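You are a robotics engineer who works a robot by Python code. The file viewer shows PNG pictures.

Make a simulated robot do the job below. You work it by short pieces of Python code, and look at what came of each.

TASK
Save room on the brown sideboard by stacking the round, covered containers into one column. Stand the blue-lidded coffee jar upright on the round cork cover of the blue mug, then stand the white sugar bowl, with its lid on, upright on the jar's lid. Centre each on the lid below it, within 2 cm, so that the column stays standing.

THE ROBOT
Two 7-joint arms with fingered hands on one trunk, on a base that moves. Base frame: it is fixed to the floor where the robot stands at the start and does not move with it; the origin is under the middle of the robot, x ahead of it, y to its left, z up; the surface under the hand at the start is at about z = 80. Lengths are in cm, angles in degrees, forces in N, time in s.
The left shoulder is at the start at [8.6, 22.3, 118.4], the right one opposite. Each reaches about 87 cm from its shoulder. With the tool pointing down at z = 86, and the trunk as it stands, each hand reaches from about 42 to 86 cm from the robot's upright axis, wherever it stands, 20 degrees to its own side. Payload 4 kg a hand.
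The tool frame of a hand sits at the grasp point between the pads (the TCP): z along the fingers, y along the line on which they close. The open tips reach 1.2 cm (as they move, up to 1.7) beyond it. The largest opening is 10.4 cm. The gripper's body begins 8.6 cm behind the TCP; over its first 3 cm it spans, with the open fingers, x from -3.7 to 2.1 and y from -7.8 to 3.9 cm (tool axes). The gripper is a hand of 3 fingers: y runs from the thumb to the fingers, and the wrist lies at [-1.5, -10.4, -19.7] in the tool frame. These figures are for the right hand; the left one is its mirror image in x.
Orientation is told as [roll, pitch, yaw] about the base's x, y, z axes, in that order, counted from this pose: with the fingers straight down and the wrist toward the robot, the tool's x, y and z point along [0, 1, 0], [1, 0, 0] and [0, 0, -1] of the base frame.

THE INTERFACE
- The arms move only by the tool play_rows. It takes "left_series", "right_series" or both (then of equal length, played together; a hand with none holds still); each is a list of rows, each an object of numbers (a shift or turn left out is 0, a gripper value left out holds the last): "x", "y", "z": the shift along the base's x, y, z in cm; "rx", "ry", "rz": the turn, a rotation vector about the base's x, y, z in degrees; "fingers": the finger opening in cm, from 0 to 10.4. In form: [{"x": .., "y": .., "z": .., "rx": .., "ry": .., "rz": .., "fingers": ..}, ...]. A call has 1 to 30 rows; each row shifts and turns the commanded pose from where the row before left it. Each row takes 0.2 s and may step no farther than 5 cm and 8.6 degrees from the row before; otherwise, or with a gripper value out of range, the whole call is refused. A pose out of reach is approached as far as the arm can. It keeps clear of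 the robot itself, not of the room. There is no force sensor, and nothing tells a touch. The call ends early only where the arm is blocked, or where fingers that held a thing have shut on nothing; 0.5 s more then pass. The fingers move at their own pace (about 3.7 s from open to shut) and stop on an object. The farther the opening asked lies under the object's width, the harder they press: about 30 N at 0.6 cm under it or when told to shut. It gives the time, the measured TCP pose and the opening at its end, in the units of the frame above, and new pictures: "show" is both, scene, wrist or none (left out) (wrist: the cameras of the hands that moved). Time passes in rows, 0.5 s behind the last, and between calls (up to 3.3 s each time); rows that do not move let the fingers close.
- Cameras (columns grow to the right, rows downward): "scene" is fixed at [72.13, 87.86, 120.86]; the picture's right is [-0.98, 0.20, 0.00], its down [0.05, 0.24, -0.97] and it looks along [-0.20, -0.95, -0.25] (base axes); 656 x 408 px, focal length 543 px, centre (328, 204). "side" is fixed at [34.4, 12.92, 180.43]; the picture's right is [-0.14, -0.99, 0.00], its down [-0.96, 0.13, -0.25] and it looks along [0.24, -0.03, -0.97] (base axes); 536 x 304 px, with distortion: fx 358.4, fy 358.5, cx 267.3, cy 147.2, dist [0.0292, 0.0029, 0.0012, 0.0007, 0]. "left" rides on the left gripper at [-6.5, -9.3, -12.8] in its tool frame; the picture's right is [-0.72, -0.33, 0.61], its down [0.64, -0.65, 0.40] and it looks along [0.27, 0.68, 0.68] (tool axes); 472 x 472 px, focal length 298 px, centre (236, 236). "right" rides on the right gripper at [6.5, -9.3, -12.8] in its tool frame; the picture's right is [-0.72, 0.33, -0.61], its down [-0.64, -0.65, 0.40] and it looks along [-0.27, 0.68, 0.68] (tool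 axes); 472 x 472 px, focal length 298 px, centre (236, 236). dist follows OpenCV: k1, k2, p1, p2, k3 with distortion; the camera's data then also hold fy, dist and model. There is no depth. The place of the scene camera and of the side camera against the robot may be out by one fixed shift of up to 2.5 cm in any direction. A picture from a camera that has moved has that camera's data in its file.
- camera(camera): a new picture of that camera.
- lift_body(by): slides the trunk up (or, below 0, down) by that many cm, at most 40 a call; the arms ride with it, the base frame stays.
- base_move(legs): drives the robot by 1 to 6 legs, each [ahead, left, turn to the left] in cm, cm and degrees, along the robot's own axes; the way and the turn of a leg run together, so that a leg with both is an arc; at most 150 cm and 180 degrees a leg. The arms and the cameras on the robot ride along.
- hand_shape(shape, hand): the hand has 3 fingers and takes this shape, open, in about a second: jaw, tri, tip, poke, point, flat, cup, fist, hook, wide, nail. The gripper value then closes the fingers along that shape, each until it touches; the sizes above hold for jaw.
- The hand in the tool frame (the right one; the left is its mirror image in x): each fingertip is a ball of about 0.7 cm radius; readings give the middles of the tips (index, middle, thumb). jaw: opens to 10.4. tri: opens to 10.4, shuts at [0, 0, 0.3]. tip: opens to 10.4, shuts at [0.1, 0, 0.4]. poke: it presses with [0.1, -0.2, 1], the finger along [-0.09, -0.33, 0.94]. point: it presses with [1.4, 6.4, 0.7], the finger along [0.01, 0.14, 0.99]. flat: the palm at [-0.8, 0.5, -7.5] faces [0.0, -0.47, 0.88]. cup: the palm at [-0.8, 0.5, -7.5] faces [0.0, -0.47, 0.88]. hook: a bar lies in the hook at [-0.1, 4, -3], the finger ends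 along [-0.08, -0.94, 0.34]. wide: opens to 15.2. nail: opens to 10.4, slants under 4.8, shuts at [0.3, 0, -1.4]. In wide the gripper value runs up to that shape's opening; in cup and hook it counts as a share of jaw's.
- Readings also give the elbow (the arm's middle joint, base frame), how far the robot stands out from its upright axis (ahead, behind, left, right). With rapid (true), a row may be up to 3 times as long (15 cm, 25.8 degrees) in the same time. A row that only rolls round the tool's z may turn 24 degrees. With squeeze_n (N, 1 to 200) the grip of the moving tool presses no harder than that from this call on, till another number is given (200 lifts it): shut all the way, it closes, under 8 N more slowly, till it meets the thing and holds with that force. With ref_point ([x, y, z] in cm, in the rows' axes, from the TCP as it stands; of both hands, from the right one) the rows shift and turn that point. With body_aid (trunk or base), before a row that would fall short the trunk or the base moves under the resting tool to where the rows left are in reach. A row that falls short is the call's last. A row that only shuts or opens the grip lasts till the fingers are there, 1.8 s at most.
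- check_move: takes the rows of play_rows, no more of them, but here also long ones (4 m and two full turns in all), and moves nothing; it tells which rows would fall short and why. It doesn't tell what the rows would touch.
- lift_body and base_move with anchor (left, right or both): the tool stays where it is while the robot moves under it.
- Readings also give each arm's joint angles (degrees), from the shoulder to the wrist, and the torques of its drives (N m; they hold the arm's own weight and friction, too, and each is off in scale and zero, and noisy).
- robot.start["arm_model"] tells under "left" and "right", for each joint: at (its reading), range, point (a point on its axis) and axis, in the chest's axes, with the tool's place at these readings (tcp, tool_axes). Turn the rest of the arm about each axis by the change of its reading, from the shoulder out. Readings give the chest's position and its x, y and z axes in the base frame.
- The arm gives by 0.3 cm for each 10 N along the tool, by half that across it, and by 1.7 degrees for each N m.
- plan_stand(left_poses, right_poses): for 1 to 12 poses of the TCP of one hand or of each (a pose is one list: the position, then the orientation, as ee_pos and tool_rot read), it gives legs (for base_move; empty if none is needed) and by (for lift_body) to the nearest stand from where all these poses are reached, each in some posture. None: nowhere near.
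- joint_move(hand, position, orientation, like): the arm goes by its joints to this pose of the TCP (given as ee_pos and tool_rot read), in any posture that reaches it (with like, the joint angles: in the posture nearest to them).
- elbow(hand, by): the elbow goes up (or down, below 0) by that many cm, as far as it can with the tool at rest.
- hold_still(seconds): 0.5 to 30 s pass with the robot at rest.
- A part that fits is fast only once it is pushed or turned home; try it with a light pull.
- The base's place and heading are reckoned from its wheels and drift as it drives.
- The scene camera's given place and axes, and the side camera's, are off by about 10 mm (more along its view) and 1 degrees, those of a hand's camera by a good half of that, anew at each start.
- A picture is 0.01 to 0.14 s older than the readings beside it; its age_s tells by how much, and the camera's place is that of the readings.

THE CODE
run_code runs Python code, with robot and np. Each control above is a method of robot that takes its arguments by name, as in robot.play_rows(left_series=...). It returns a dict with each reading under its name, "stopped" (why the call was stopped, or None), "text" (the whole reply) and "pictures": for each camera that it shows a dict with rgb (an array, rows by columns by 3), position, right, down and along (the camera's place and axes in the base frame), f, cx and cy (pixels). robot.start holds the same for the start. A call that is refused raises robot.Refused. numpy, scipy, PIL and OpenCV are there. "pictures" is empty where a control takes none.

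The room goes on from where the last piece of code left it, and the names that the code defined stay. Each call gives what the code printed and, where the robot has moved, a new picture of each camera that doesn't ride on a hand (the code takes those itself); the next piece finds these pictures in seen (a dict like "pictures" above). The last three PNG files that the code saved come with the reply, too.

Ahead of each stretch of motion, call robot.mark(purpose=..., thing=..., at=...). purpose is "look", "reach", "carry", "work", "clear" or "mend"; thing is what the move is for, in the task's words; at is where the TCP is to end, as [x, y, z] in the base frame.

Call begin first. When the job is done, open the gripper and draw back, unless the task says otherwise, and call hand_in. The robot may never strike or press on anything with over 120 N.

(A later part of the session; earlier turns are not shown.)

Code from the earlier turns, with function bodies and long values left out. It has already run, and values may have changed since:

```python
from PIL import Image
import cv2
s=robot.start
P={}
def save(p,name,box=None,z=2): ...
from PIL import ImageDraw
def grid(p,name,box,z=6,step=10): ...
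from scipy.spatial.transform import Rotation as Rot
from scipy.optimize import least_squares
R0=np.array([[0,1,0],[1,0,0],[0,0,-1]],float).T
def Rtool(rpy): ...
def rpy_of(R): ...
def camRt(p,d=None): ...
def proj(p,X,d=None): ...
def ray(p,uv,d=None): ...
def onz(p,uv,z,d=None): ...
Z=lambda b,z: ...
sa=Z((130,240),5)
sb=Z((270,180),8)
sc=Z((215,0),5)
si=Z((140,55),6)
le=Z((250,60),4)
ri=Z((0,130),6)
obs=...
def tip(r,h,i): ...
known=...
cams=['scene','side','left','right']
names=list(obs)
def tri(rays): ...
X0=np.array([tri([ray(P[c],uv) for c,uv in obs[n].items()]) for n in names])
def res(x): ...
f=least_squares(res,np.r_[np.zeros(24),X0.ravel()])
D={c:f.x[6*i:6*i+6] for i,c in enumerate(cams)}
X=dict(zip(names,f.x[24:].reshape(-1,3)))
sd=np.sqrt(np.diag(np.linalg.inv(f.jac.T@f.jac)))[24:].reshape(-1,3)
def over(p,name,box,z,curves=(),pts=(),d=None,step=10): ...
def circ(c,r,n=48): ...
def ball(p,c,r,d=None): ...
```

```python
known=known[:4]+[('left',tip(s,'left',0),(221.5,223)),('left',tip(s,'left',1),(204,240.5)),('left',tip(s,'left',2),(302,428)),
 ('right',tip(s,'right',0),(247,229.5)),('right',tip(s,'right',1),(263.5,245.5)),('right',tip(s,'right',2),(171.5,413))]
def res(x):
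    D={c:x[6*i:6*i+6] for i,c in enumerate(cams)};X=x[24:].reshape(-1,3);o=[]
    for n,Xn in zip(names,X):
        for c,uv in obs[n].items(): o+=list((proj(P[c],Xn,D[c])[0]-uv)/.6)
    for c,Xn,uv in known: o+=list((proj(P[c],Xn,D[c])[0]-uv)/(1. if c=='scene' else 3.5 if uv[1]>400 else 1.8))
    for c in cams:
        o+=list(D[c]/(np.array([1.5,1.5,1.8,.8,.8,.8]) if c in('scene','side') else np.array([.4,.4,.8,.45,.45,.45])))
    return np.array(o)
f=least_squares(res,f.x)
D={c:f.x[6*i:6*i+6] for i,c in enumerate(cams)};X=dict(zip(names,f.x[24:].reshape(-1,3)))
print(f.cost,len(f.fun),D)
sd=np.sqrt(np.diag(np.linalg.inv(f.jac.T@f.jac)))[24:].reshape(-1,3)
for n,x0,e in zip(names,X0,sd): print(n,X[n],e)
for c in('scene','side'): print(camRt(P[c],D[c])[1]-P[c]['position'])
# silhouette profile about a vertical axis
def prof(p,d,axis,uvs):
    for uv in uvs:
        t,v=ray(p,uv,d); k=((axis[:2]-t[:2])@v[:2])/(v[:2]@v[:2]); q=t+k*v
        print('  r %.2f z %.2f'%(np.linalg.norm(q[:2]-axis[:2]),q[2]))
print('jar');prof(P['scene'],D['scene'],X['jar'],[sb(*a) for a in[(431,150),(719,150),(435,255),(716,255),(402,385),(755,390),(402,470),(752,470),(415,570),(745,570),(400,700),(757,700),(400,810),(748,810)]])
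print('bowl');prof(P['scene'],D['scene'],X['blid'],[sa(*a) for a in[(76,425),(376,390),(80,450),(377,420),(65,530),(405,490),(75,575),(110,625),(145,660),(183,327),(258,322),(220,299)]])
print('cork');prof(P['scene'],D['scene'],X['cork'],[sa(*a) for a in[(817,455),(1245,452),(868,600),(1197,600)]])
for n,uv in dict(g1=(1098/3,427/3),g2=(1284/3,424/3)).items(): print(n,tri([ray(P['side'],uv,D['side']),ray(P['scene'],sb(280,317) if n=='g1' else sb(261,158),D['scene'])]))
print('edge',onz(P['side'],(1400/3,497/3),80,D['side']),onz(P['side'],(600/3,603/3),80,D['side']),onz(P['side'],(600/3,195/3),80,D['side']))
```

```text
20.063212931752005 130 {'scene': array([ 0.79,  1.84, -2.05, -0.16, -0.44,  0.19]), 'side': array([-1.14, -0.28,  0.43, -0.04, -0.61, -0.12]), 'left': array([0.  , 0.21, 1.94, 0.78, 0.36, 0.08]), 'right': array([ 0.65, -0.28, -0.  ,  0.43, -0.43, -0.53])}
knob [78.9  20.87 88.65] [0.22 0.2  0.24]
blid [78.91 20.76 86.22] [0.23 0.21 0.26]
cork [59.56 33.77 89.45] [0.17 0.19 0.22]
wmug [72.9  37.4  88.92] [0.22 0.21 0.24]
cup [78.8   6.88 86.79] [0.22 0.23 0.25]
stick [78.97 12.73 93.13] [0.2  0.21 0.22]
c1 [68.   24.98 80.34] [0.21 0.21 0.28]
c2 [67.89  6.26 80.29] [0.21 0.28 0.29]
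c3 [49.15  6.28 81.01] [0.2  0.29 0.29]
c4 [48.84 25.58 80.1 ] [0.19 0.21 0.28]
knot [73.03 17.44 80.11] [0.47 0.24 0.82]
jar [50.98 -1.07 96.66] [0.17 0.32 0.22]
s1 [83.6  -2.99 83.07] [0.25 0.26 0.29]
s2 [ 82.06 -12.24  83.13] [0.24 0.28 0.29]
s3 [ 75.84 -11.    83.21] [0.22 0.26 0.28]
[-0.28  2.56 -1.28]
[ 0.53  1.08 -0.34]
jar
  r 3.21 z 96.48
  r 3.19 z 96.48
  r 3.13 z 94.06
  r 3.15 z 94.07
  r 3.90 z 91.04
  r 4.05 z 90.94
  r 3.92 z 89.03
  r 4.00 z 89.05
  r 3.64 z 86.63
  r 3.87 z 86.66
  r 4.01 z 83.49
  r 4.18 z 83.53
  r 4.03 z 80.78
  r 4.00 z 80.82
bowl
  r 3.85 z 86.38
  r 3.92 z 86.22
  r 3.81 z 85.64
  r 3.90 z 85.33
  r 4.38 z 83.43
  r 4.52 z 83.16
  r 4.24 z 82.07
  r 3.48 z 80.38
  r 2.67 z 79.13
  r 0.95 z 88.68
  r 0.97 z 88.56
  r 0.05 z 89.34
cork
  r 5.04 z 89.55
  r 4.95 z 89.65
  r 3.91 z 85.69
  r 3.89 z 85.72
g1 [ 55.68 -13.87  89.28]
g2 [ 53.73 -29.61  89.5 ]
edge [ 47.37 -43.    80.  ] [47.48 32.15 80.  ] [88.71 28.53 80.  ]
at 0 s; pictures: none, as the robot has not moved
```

```python
JP=[(0.1,3.8),(3.4,4.08),(6.6,3.75),(10,4.0),(14.1,3.15),(16.55,3.15)]
BP=[(0,2.6),(3.0,4.45),(6.15,3.88),(8.6,.95)]
def model(c,prof_): return [circ([c[0],c[1],c[2]+h],r) for h,r in prof_]
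jar0=np.array([50.98,-1.07,80.08]);bowl0=np.array([78.9,20.8,80.08]);cork=np.array([59.56,33.77,89.47])
cv=model(jar0,JP)+model(bowl0,BP)+[circ(cork,5.0)]
over(P['scene'],'a.png',(130,180,410,408),5,cv,d=D['scene'])
over(P['side'],'b.png',(140,55,350,205),6,cv,d=D['side'])
over(P['left'],'c.png',(280,150,400,370),5,cv,d=D['left'])
def RL(psi,th):
    p,t=np.radians([psi,th]); z=np.array([np.cos(t)*np.cos(p),np.cos(t)*np.sin(p),-np.sin(t)]); y=np.array([-np.sin(p),np.cos(p),0]); return np.c_[np.cross(y,z),y,z]
AM=s['arm_model']['left'];chp=np.array(s['chest position']);chR=np.array(s['chest axes']).T
def fk(q):
    R=np.eye(3);t=np.zeros(3);pts=[]
    for a0,qq,p,ax in zip(AM['at'],q,AM['point'],AM['axis']):
        p=np.array(p);pts.append(chp+chR@(R@p+t))
        Ri=Rot.from_rotvec(np.array(ax)*np.radians(qq-a0)).as_matrix(); t=R@(p-Ri@p)+t;R=R@Ri
    return chp+chR@(R@np.array(AM['tcp'])+t),chR@R@np.array(AM['tool_axes']).T,np.array(pts)
lo,hi=np.array(AM['range']).T
def ik(p,R,q0):
    def e(q):
        a,b,_=fk(q);return np.r_[a-p,30*Rot.from_matrix(b@R.T).as_rotvec(),.003*(q-q0)]
    r=least_squares(e,np.clip(q0,lo+.1,hi-.1),bounds=(lo,hi));return r.x,np.abs(r.fun[:6]).max()
def longrows(p,R,wps):
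    o=[]
    for p1,R1 in wps:
        d=np.array(p1)-p;w=Rot.from_matrix(R1@R.T).as_rotvec(degrees=True)
        o.append(dict(zip(['x','y','z','rx','ry','rz'],map(float,np.r_[d,w]))));p,R=np.array(p1,float),R1
    return o
Rj=RL(-75,25);Gj=jar0+[0,0,9.2];Rp=RL(-45,25);Rb=RL(-25,30)
wps=[(Gj-9*Rj[:,2],Rj),(Gj,Rj),(Gj+[0,0,13],Rj),(cork+[0,0,12],Rp),(cork+[0,0,9.2],Rp),(cork+[0,0,9.2]-9*Rp[:,2],Rp),([56,32,113],Rp),([70,22,108],Rb),(bowl0+[0,0,3]-8*Rb[:,2],Rb),(bowl0+[0,0,3],Rb),(bowl0+[-4,0,30],Rb),(cork+[0,0,22],RL(-40,30)),(cork+[0,0,19.6],RL(-40,30))]
p=np.array(s['left_ee_pos']);R=Rtool(s['left_tool_rot'])
print(robot.check_move(left_series=longrows(p,R,wps))['text'])
q=np.array(AM['at'])
for p1,R1 in wps:
    w=Rot.from_matrix(R1@R.T).as_rotvec()
    for u in np.linspace(0,1,7)[1:]: q,e=ik(p+(np.array(p1)-p)*u,Rot.from_rotvec(w*u).as_matrix()@R,q)
    p,R=np.array(p1,float),R1;pts=fk(q)[2];print(p,q.round(),round(e,2),'elbow',pts[3].round(),'wrist',pts[5].round())
```

```text
every row is in reach
left fingertips at the last pose, as now bent (base frame): [[63.6, 37.8, 109.7], [63.0, 38.4, 108.2], [55.8, 29.1, 109.2]]
[48.87  6.81 93.08] [ -6.  16. -11. 130.  36. -51.  57.] 0.0 elbow [ 6. 31. 87.] wrist [ 34.  22. 100.]
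[50.98 -1.07 89.28] [ -4.   6. -20. 120.  23. -46.  57.] 0.0 elbow [ 8. 25. 86.] wrist [36. 14. 96.]
[ 50.98  -1.07 102.28] [  9.   2. -15. 133.  19. -71.  66.] 0.0 elbow [15. 23. 87.] wrist [ 36.  14. 109.]
[ 59.56  33.77 101.47] [  8.  19.  23. 120.  36. -65.  62.] 0.0 elbow [14. 34. 89.] wrist [ 39.  39. 108.]
[59.56 33.77 98.67] [  5.  18.  22. 118.  36. -60.  59.] 0.0 elbow [13. 33. 88.] wrist [ 39.  39. 106.]
[ 53.79  39.54 102.47] [  0.  24.  33. 123.  50. -66.  58.] 0.0 elbow [10. 37. 89.] wrist [ 33.  45. 109.]
[ 56.  32. 113.] [ 16.  29.  26. 131.  39. -83.  77.] 0.0 elbow [19. 39. 93.] wrist [ 36.  38. 120.]
[ 70.  22. 108.] [ 34.  16.  -4. 111. -10. -82.  97.] 0.0 elbow [28. 29. 94.] wrist [ 49.  20. 117.]
[72.62 23.73 87.08] [ 20.  13.  -8.  90. -20. -50. 110.] 0.0 elbow [21. 29. 89.] wrist [52. 22. 96.]
[78.9  20.8  83.08] [ 31.   8.  -7.  66. -30. -39. 119.] 0.0 elbow [27. 25. 92.] wrist [58. 19. 92.]
[ 74.9   20.8  110.08] [ 42.  14.  -3.  99. -11. -79.  97.] 0.0 elbow [32. 27. 97.] wrist [ 54.  19. 119.]
[ 59.56  33.77 111.47] [ 21.  28.  22. 125.  30. -85.  75.] 0.0 elbow [22. 38. 93.] wrist [ 39.  37. 120.]
[ 59.56  33.77 109.07] [ 18.  27.  22. 125.  29. -81.  74.] 0.0 elbow [20. 37. 92.] wrist [ 39.  37. 118.]
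at 0 s; pictures: scene, side, a.png, b.png, c.png
```

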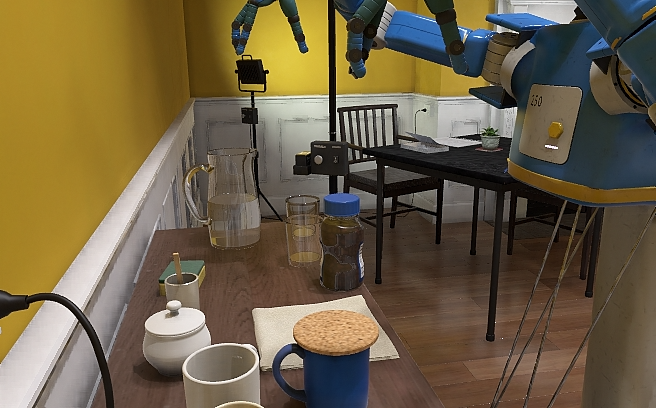

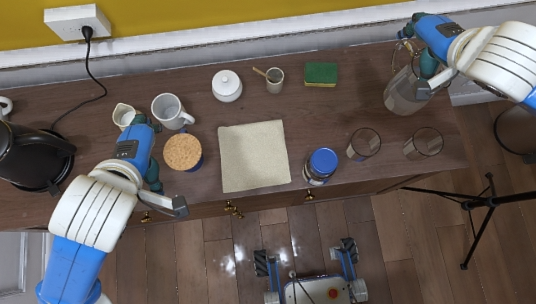

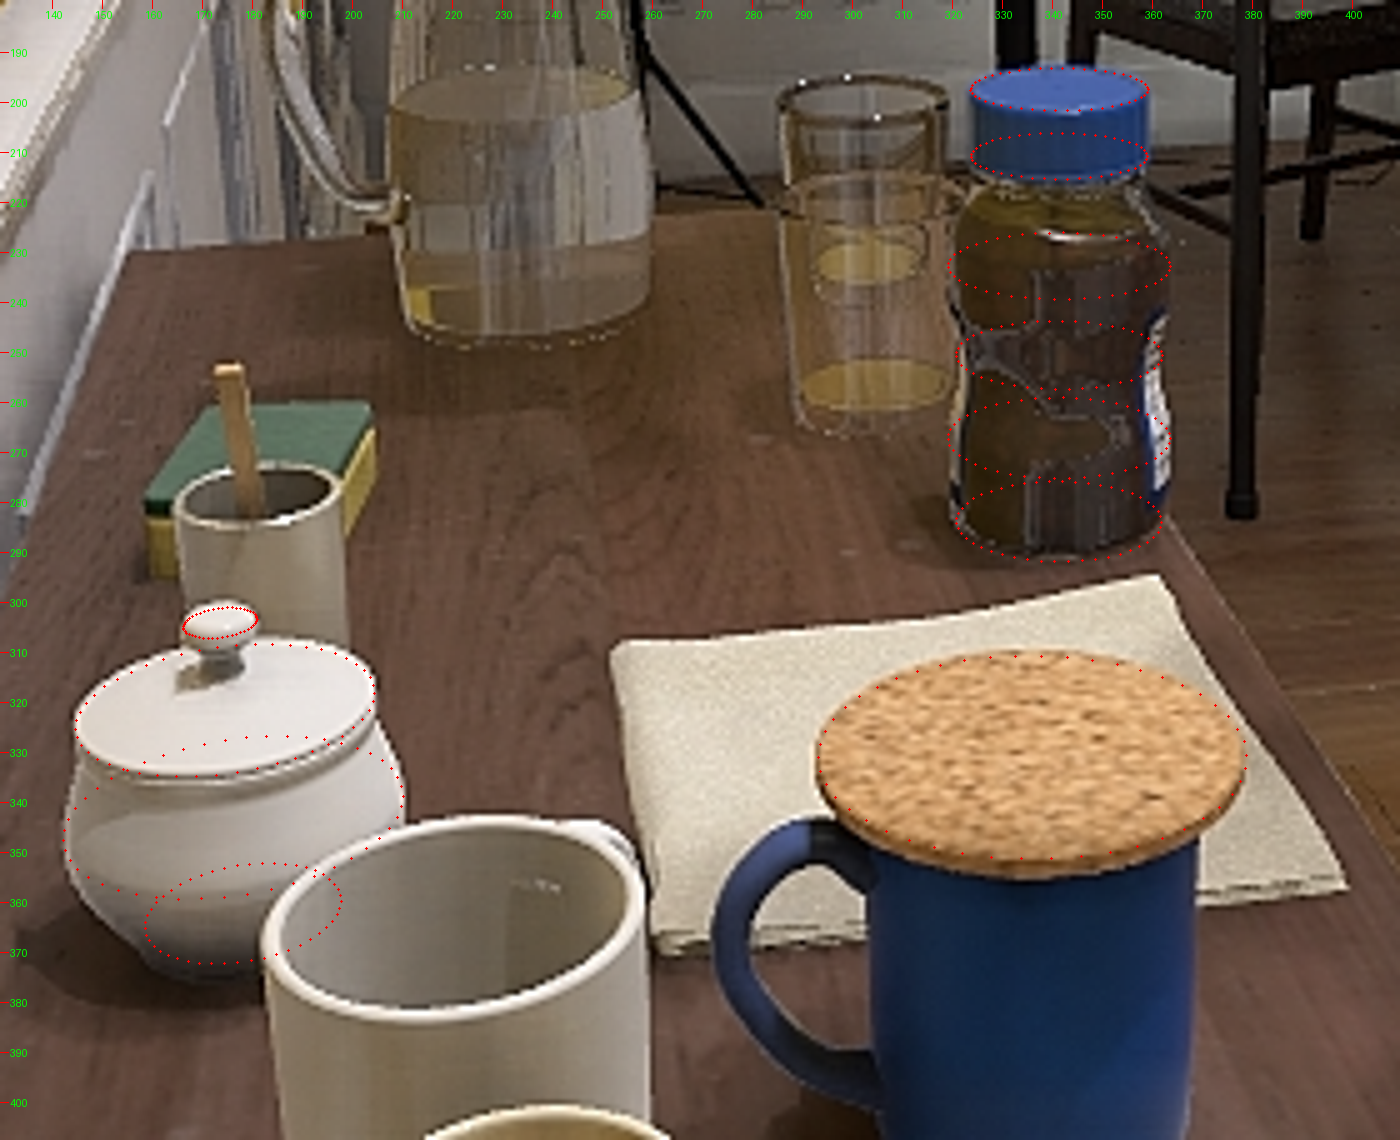

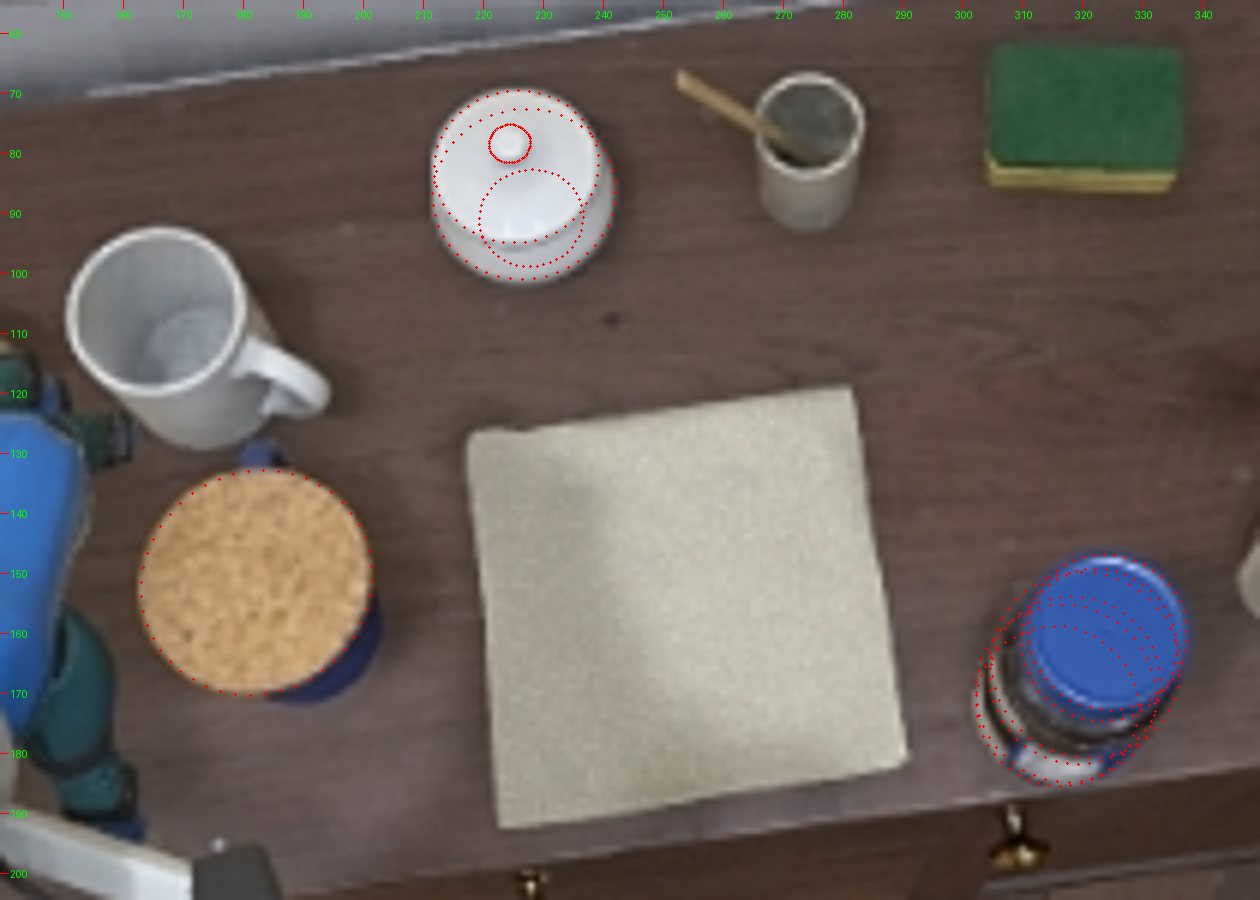

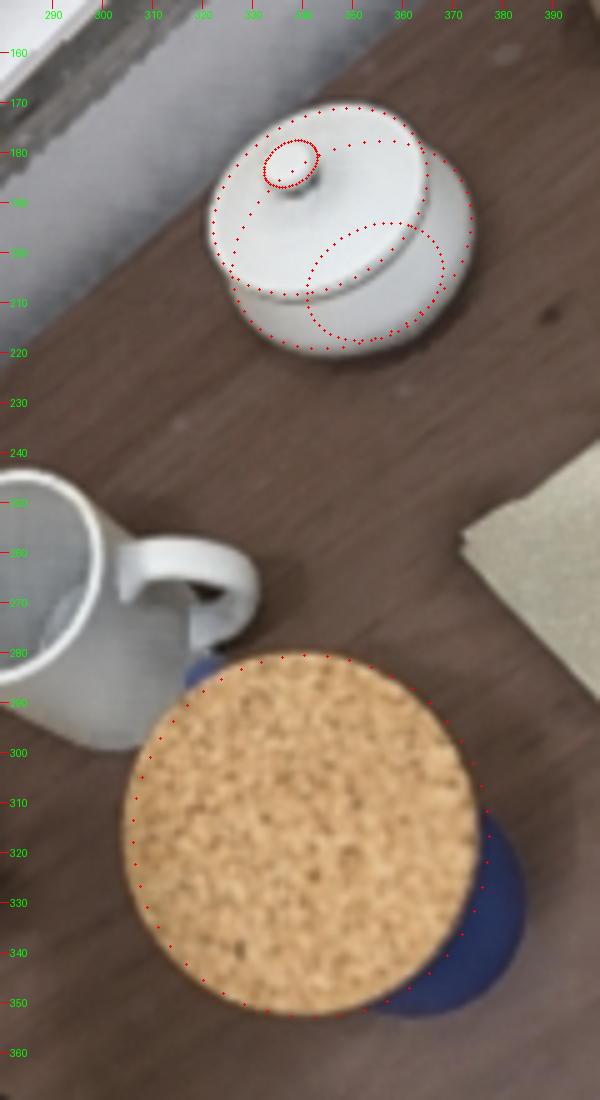

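```python
from scipy.spatial.transform import Slerp
from scipy.ndimage import gaussian_filter1d
cur={'p':np.array(s['left_ee_pos'],float),'R':Rtool(s['left_tool_rot']),'r':s}
LOG=[]
def plan(wps,v=3.5,w=6.5,blend=2.0,nmin=3):
    ps=[cur['p']]+[np.array(a[0],float) for a in wps];Rs=[cur['R']]+[a[1] for a in wps]
    L=[0]
    for i in range(len(wps)):
        L.append(L[-1]+max(np.linalg.norm(ps[i+1]-ps[i]),np.degrees(Rot.from_matrix(Rs[i+1]@Rs[i].T).magnitude())*v/w,1e-3))
    L=np.array(L);M=600;u=np.linspace(0,L[-1],M)
    pp=np.array([np.interp(u,L,np.array(ps)[:,k]) for k in range(3)]).T
    rv=(Slerp(L,Rot.from_matrix(Rs))(np.clip(u,0,L[-1]))*Rot.from_matrix(Rs[0]).inv()).as_rotvec()
    A=np.c_[pp,rv]
    if len(wps)>1 and blend>0:
        B=np.r_[2*A[0]-A[:0:-1],A,2*A[-1]-A[-2::-1]]
        A=gaussian_filter1d(B,blend/L[-1]*M,axis=0,truncate=3)[M-1:2*M-1]
    n=max(nmin,int(np.ceil(L[-1]/v))+2)
    wt=np.minimum(1,np.minimum(np.arange(1,n+1),np.arange(n,0,-1))/3.);tt=np.r_[0,np.cumsum(wt)]/wt.sum()*L[-1]
    A=np.array([np.interp(tt,u,A[:,k]) for k in range(6)]).T
    poses=[(a[:3],Rot.from_rotvec(a[3:]).as_matrix()@Rs[0]) for a in A[1:]]
    return longrows(cur['p'],cur['R'],poses),poses
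def rep(r):
    LOG.append(r);cur['r']=r
    print({k:r[k] for k in['stopped','t','left_ee_pos','left_tool_rot','left_width','left_fingertips','left_joint angles','left_joint torques','left_elbow','chest position','robot x, y, heading']})
def go(wps,show='wrist',fingers=None,kw={},**k):
    rows,poses=plan(wps,**k)
    if fingers is not None:
        for a in rows: a['fingers']=fingers
    r=robot.play_rows(left_series=rows,show=show,**kw);cur['p'],cur['R']=poses[-1]
    rep(r);print('aim',cur['p'],rpy_of(cur['R']),len(rows),'rows');return r
robot.mark(purpose='reach',thing='blue-lidded coffee jar',at=[float(a) for a in Gj])
r=go([(Gj-14*Rj[:,2]+[0,0,2],RL(-76,30)),(Gj-7*Rj[:,2],Rj)])
L1=r['pictures']['left'];r1=r
over(L1,'a.png',(0,0,472,472),2.5,model(jar0,JP),d=D['left'],step=20)
```

```text
{'stopped': None, 't': 4.0, 'left_ee_pos': [49.28, 5.0, 92.53], 'left_tool_rot': [-64.5, -0.1, 14.8], 'left_width': 10.36, 'left_fingertips': [[-0.63, 5.84, 0.34], [1.06, 5.95, 0.48], [-0.03, -5.85, 0.23]], 'left_joint angles': [-3.3, 23.3, -17.8, 129.7, 29.6, -47.1, 68.5], 'left_joint torques': [6.29, 1.9, 2.28, 5.86, 0.13, 0.9, 0.04], 'left_elbow': [7.77, 34.53, 87.74], 'chest position': [0.24, 0.04, 117.4], 'robot x, y, heading': [-0.12, -0.02, 0.1]}
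aim [49.34  5.06 92.24] [-65.   0.  15.] 14 rows
at 4 s; pictures: scene, side, a.png
```

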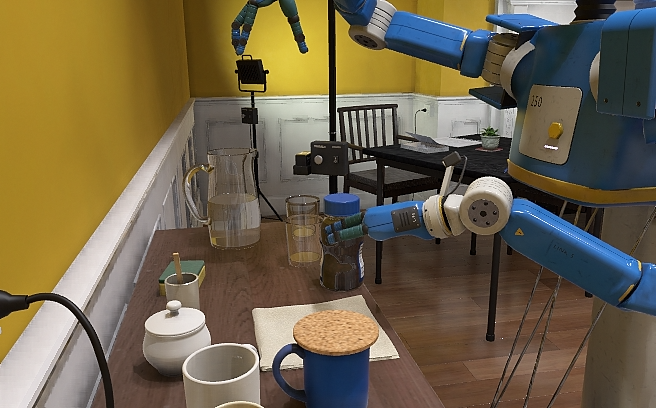

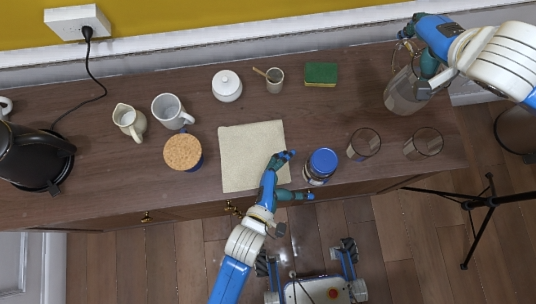

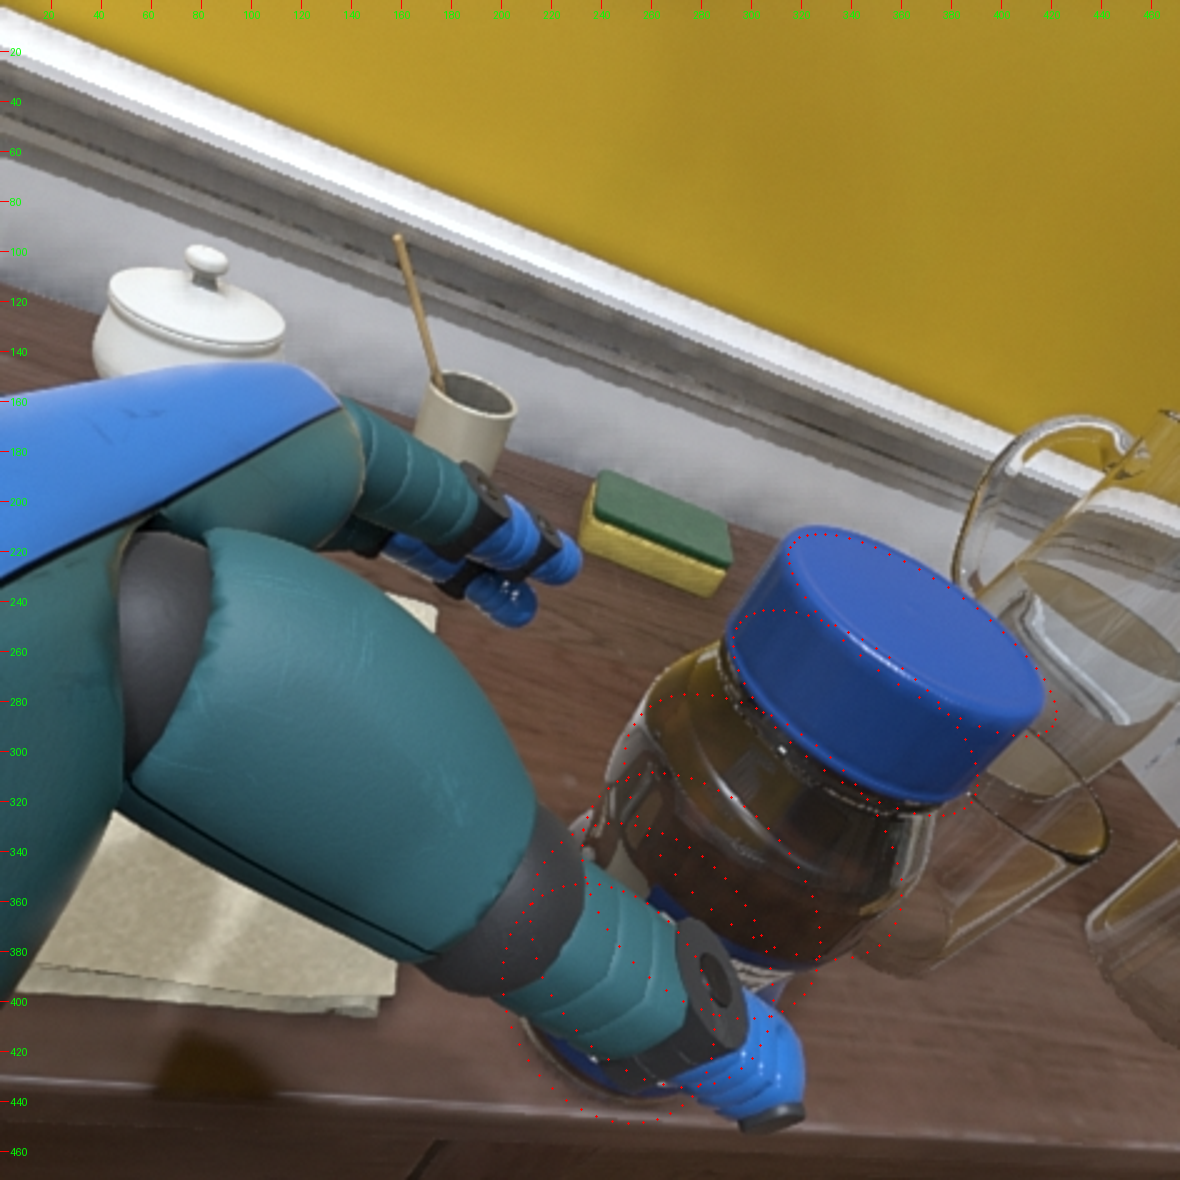

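```python
S1=dict(seen)
over(S1['side'],'a.png',(250,135,350,215),12,[ball(S1['side'],tip(r1,'left',i),.7,D['side']) for i in range(3)],d=D['side'])
over(L1,'b.png',(20,80,310,250),5,model(bowl0,BP),[X[n] for n in['knob','stick','cup','s1','s2','s3','c2']],d=D['left'])
grid(L1,'c.png',(280,200,430,335),7)
```

```text
at 4 s; pictures: a.png, b.png, c.png
```

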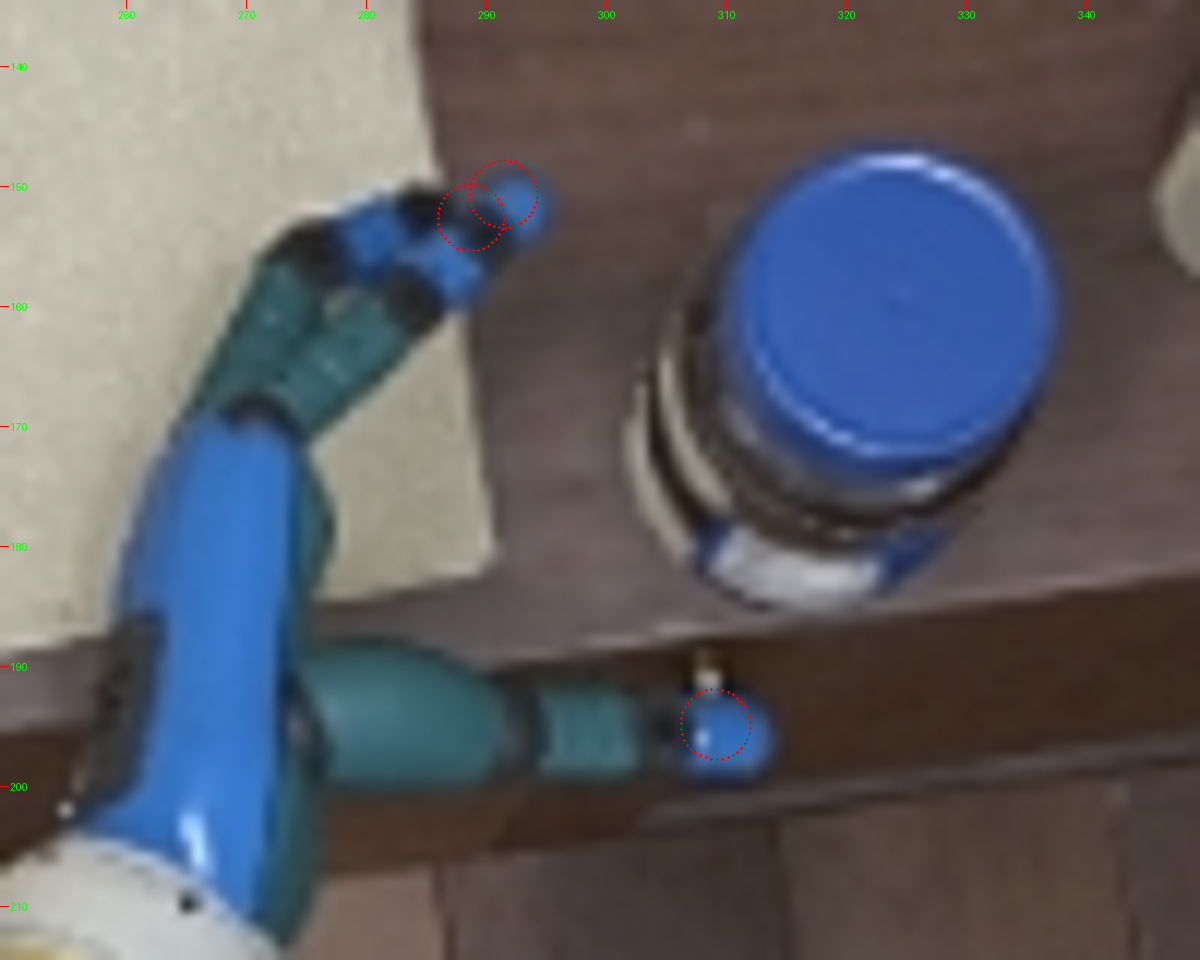

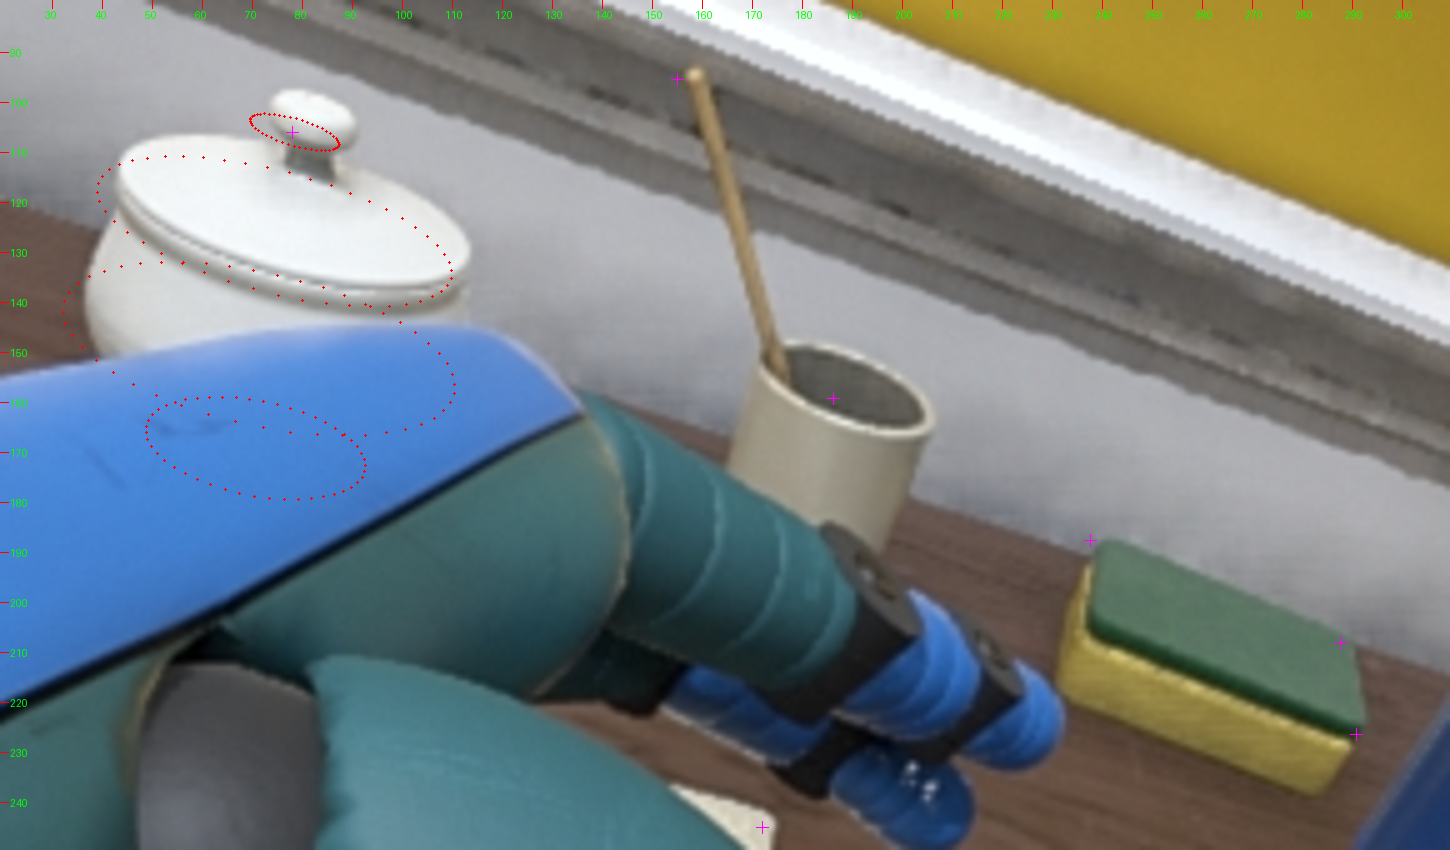

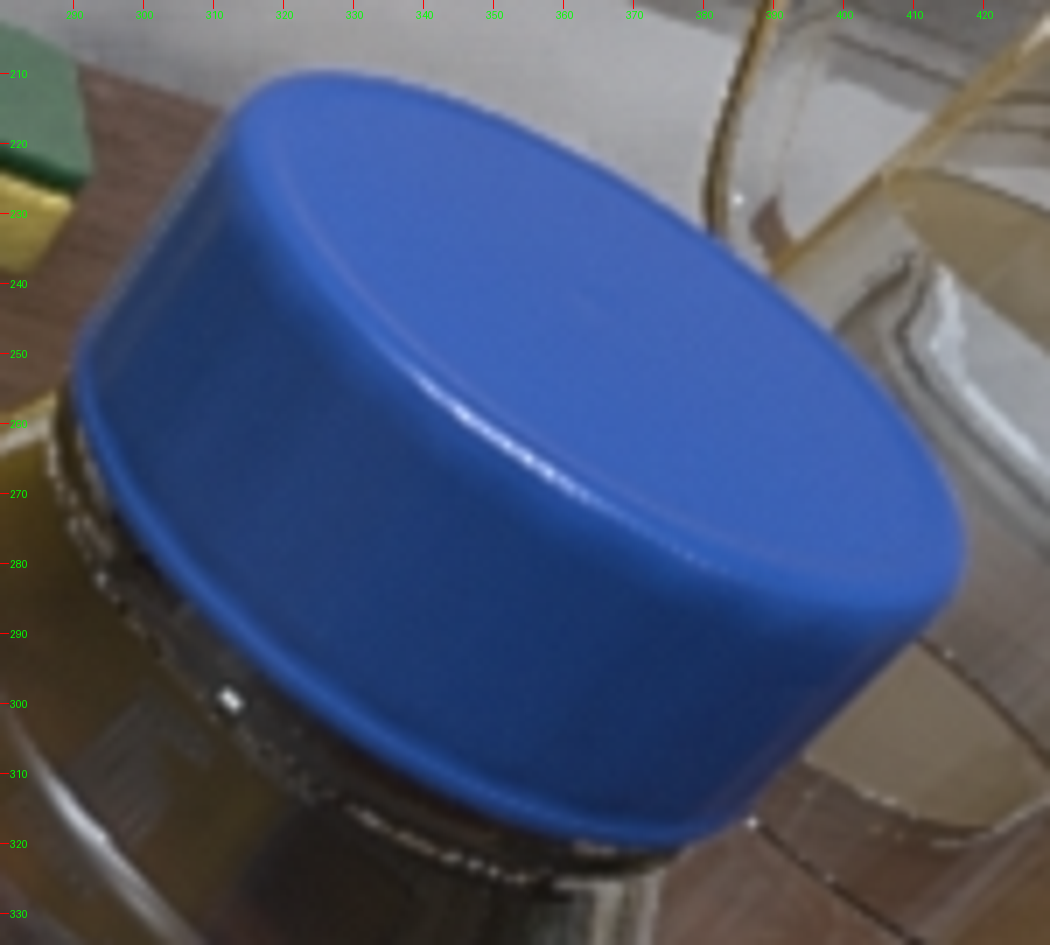

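```python
P['L1']=L1;camof={c:c for c in cams};camof['L1']='left'
lb=Z((20,80),5);lc=Z((280,200),7);sd_=Z((250,135),12)
for n,uv in dict(knob=lb(313,119),blid=lb(297,209),stick=lb(695,72),cup=lb(845,388),s1=lb(1102,535),s2=lb(1354,643),s3=lb(1365,724),c2=lb(778,818),jar=lc(590,308)).items(): obs[n]['L1']=uv
obs['jar']['side']=sd_(900,297);obs['jar']['scene']=sb(575,138)
obs['cork']['left']=le(355,1020)
known+=[('side',tip(r1,'left',0),sd_(519,205)),('side',tip(r1,'left',2),sd_(733,735))]
def bundle():
    global D,X,DP
    ex=[c for c in P if camof[c] in('left','right')];names=list(obs);n0=24+6*len(ex)
    def un(x):
        D={c:x[6*i:6*i+6] for i,c in enumerate(cams)};E={c:x[24+6*i:30+6*i] for i,c in enumerate(ex)}
        return D,E,{c:D[camof[c]]+E.get(c,0) for c in P},dict(zip(names,x[n0:].reshape(-1,3)))
    def res(x):
        D,E,DP,X=un(x);o=[]
        for n in names:
            for c,uv in obs[n].items(): o+=list((proj(P[c],X[n],DP[c])[0]-uv)/(.5 if c in('scene','side') else .9))
        for c,Xn,uv in known: o+=list((proj(P[c],Xn,D[c])[0]-uv)/(1. if c=='scene' else .6 if c=='side' else 3.5 if uv[1]>400 else 1.8))
        for c in cams: o+=list(D[c]/(np.array([1.5,1.5,1.8,.8,.8,.8]) if c in('scene','side') else np.array([.5,.5,1.,.6,.6,.6])))
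        for c in ex: o+=list(E[c]/np.array([.1,.1,.1,.15,.15,.15]))
        return np.array(o)
    f=least_squares(res,np.r_[np.concatenate([D[c] for c in cams]),np.zeros(6*len(ex)),np.concatenate([X[n] for n in names])],loss='soft_l1',f_scale=2)
    D,E,DP,X=un(f.x);print(f.cost,len(f.fun),D,E)
    for n in names: print(n,X[n])
bundle()
jar0=np.r_[X['jar'][:2],X['jar'][2]-16.6]
over(L1,'a.png',(180,190,450,472),4,model(jar0,JP),d=DP['L1'],step=20)
over(P['scene'],'b.png',(270,180,390,305),8,model(jar0,JP),d=D['scene'])
```

```text
18.771781199462023 170 {'scene': array([ 0.82,  1.48, -1.82, -0.38, -0.57,  0.59]), 'side': array([-2.04,  0.13,  0.67,  0.35, -0.19,  0.03]), 'left': array([ 0.09,  0.29,  1.95,  0.96, -0.02, -0.15]), 'right': array([ 0.64, -0.18,  0.08,  0.71, -0.29, -0.39])} {'left': array([ 0.02, -0.02, -0.01,  0.07,  0.04,  0.05]), 'right': array([-0.01, -0.01, -0.02,  0.04, -0.03, -0.01]), 'L1': array([-0.02, -0.02, -0.02,  0.01, -0.06, -0.07])}
knob [79.05 20.88 88.96]
blid [79.07 20.91 86.62]
cork [59.84 33.86 89.72]
wmug [73.07 37.37 89.22]
cup [79.    6.94 87.05]
stick [79.06 12.75 93.38]
c1 [68.25 24.99 80.59]
c2 [68.15  6.21 80.44]
c3 [49.48  6.44 81.1 ]
c4 [49.16 25.6  80.22]
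knot [73.3  17.48 80.32]
jar [51.24 -0.83 96.74]
s1 [83.78 -2.93 83.33]
s2 [ 82.3  -12.25  83.33]
s3 [ 76.05 -10.84  83.47]
at 4 s; pictures: a.png, b.png
```

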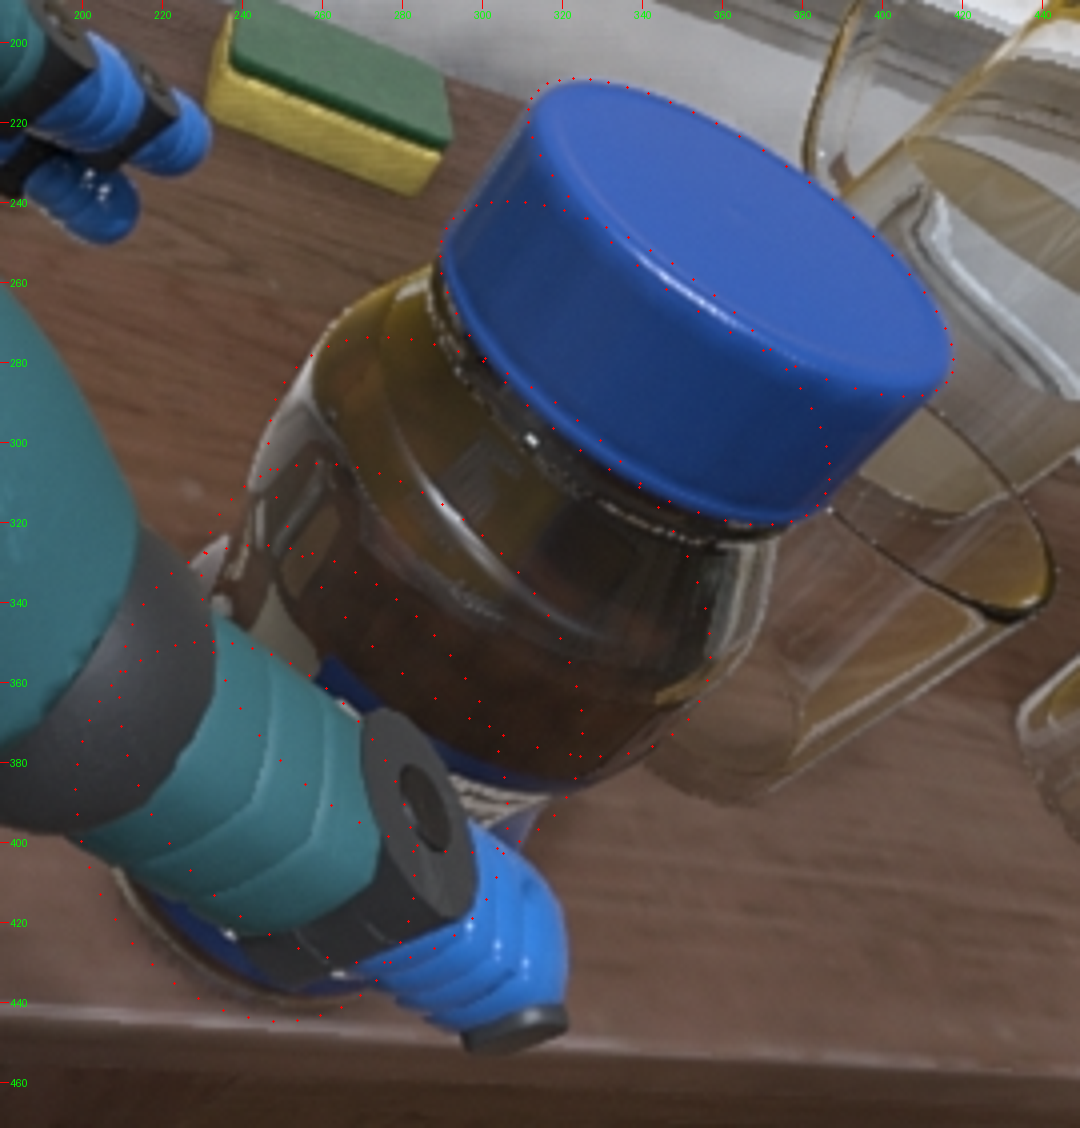

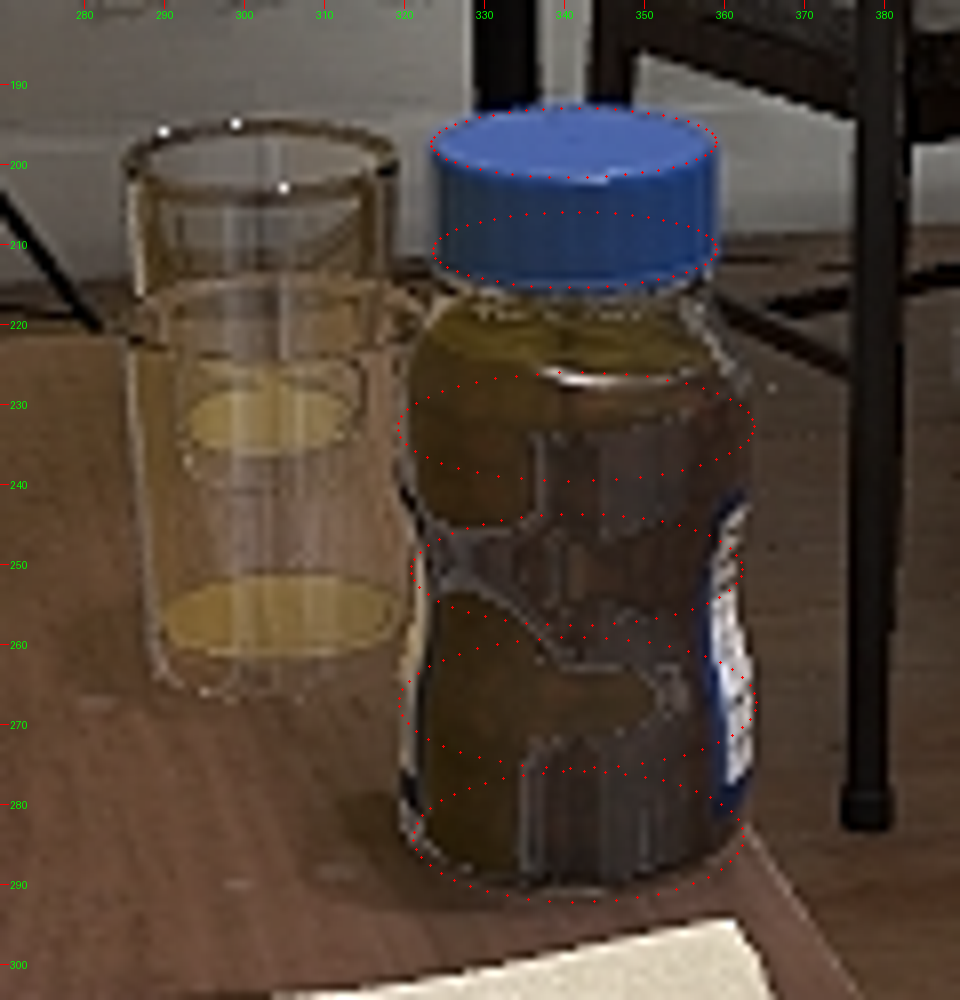

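```python
hz=lambda R:np.r_[R[:2,2],0]/np.linalg.norm(R[:2,2])
Gj=np.r_[jar0[:2],89.7]+.3*hz(Rj)
robot.mark(purpose='reach',thing='blue-lidded coffee jar',at=[float(a) for a in Gj])
r=go([(Gj,Rj)],v=2.0)
r2=r
over(r['pictures']['left'],'a.png',(0,0,472,472),2,model(jar0,JP),d=D['left'],step=20)
sp=robot.camera(camera='side')['pictures']['side']
over(sp,'b.png',(270,135,370,215),10,[ball(sp,tip(r,'left',i),.7,D['side']) for i in range(3)],d=D['side'])
print([tip(r,'left',i)-jar0 for i in range(3)])
```

```text
{'stopped': None, 't': 5.5, 'left_ee_pos': [51.25, -1.12, 90.08], 'left_tool_rot': [-64.5, -0.1, 14.8], 'left_width': 10.36, 'left_fingertips': [[-0.63, 5.84, 0.34], [1.06, 5.95, 0.48], [-0.03, -5.85, 0.23]], 'left_joint angles': [0.2, 13.7, -24.1, 121.4, 19.7, -45.5, 68.4], 'left_joint torques': [7.14, -0.51, 1.53, 5.96, 0.06, 0.82, 0.07], 'left_elbow': [9.89, 28.68, 86.19], 'chest position': [0.25, -0.01, 117.4], 'robot x, y, heading': [-0.12, -0.02, 0.1]}
aim [51.32 -1.12 89.7 ] [-65.   0.  15.] 6 rows
[array([ 5.8 ,  0.64, 10.37]), array([5.76, 1.25, 8.79]), array([-5.59, -2.  ,  9.86])]
at 6 s; pictures: scene, side, a.png, b.png
```

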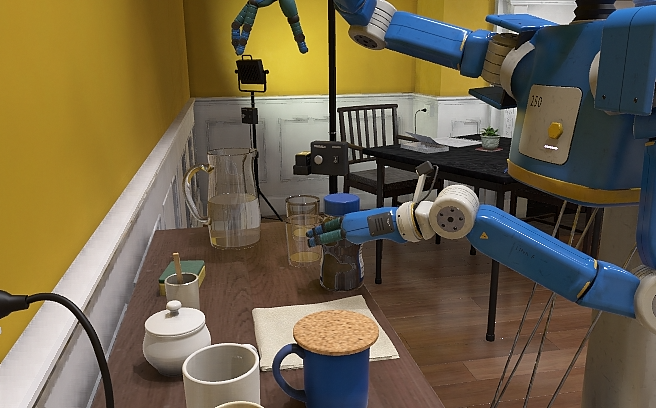

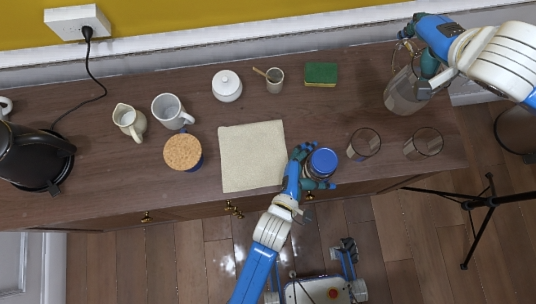

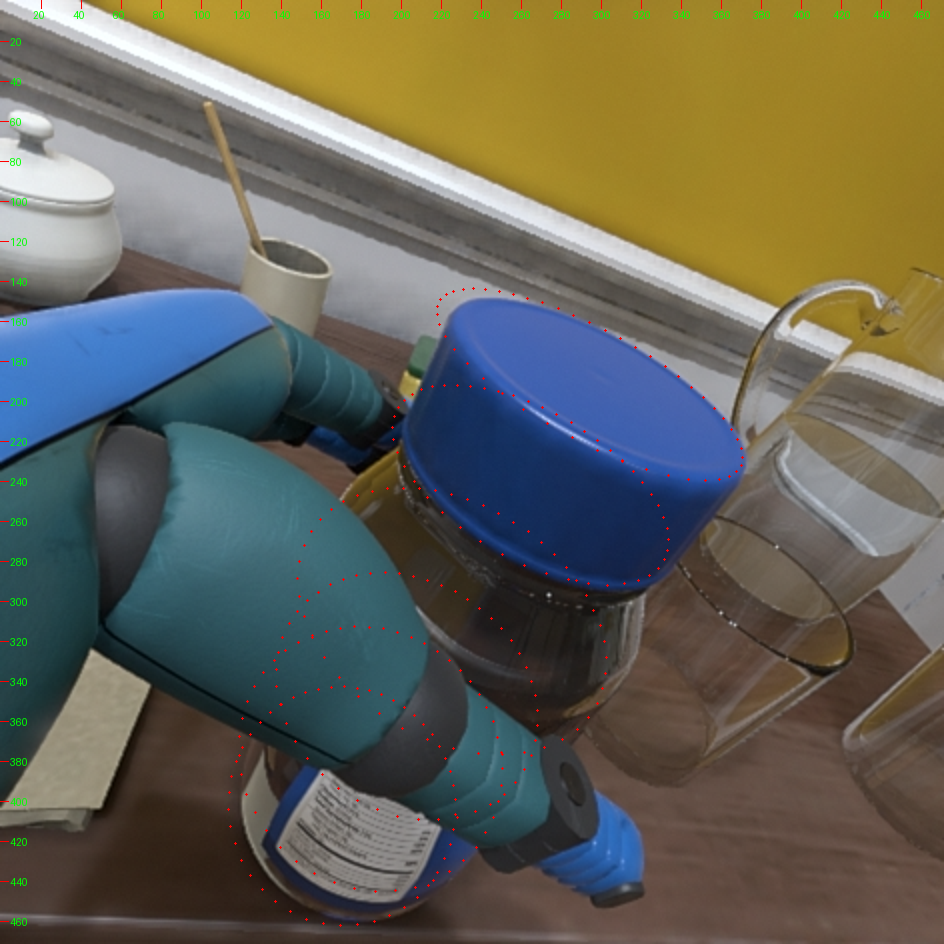

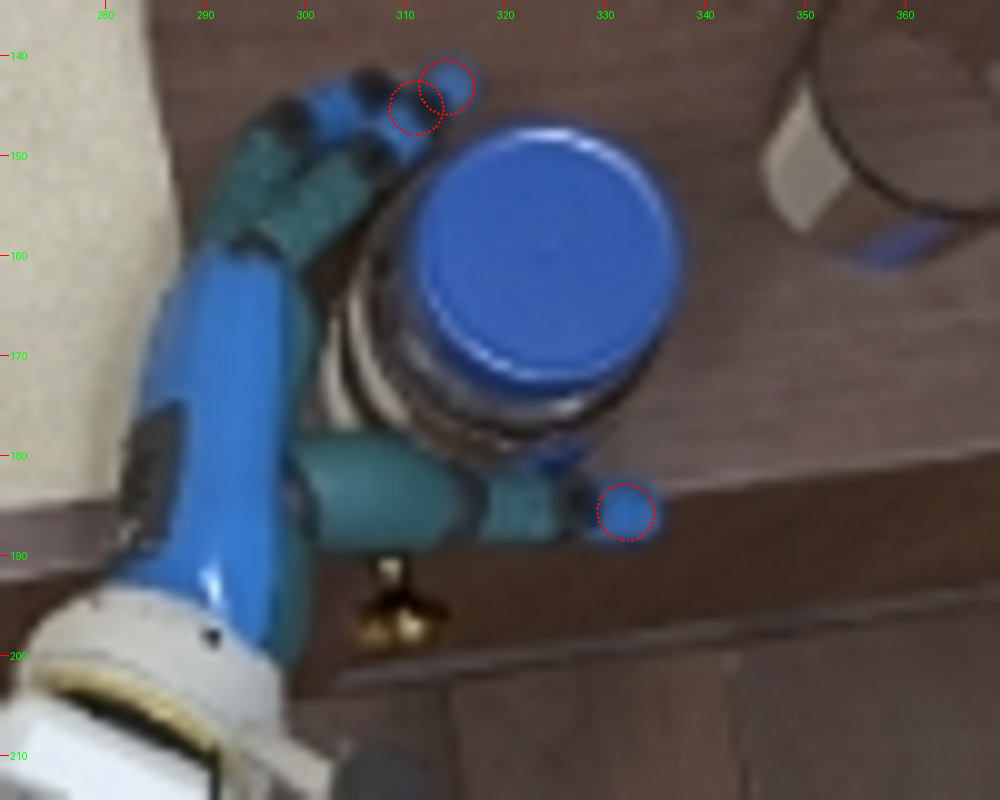

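```python
r=robot.play_rows(left_series=[{'fingers':6.0},{},{}],squeeze_n=20,show='wrist');rep(r);r3=r
over(r['pictures']['left'],'a.png',(0,0,472,472),2,model(jar0,JP),d=D['left'],step=20)
sp=robot.camera(camera='side')['pictures']['side']
over(sp,'b.png',(270,135,370,215),10,[ball(sp,tip(r,'left',i),.7,D['side']) for i in range(3)]+model(jar0,JP[-1:]),d=D['side'])
sp=robot.camera(camera='scene')['pictures']['scene']
over(sp,'c.png',(270,180,390,305),8,model(jar0,JP),d=D['scene'])
print([tip(r,'left',i)-jar0 for i in range(3)])
```

```text
{'stopped': None, 't': 6.9, 'left_ee_pos': [51.27, -1.14, 90.06], 'left_tool_rot': [-64.5, -0.1, 14.8], 'left_width': 6.96, 'left_fingertips': [[-0.64, 4.2, 0.37], [1.01, 4.35, 0.39], [0.0, -4.21, 0.37]], 'left_joint angles': [0.2, 13.7, -24.1, 121.4, 19.7, -45.5, 68.4], 'left_joint torques': [6.15, -0.73, 2.03, 6.05, -0.08, 0.97, 0.04], 'left_elbow': [9.89, 28.68, 86.19], 'chest position': [0.29, -0.13, 117.54], 'robot x, y, heading': [-0.12, -0.02, 0.1]}
[array([ 4.24,  0.17, 10.35]), array([4.22, 0.88, 8.85]), array([-3.96, -1.71,  9.76])]
at 7 s; pictures: scene, side, a.png, b.png, c.png
```

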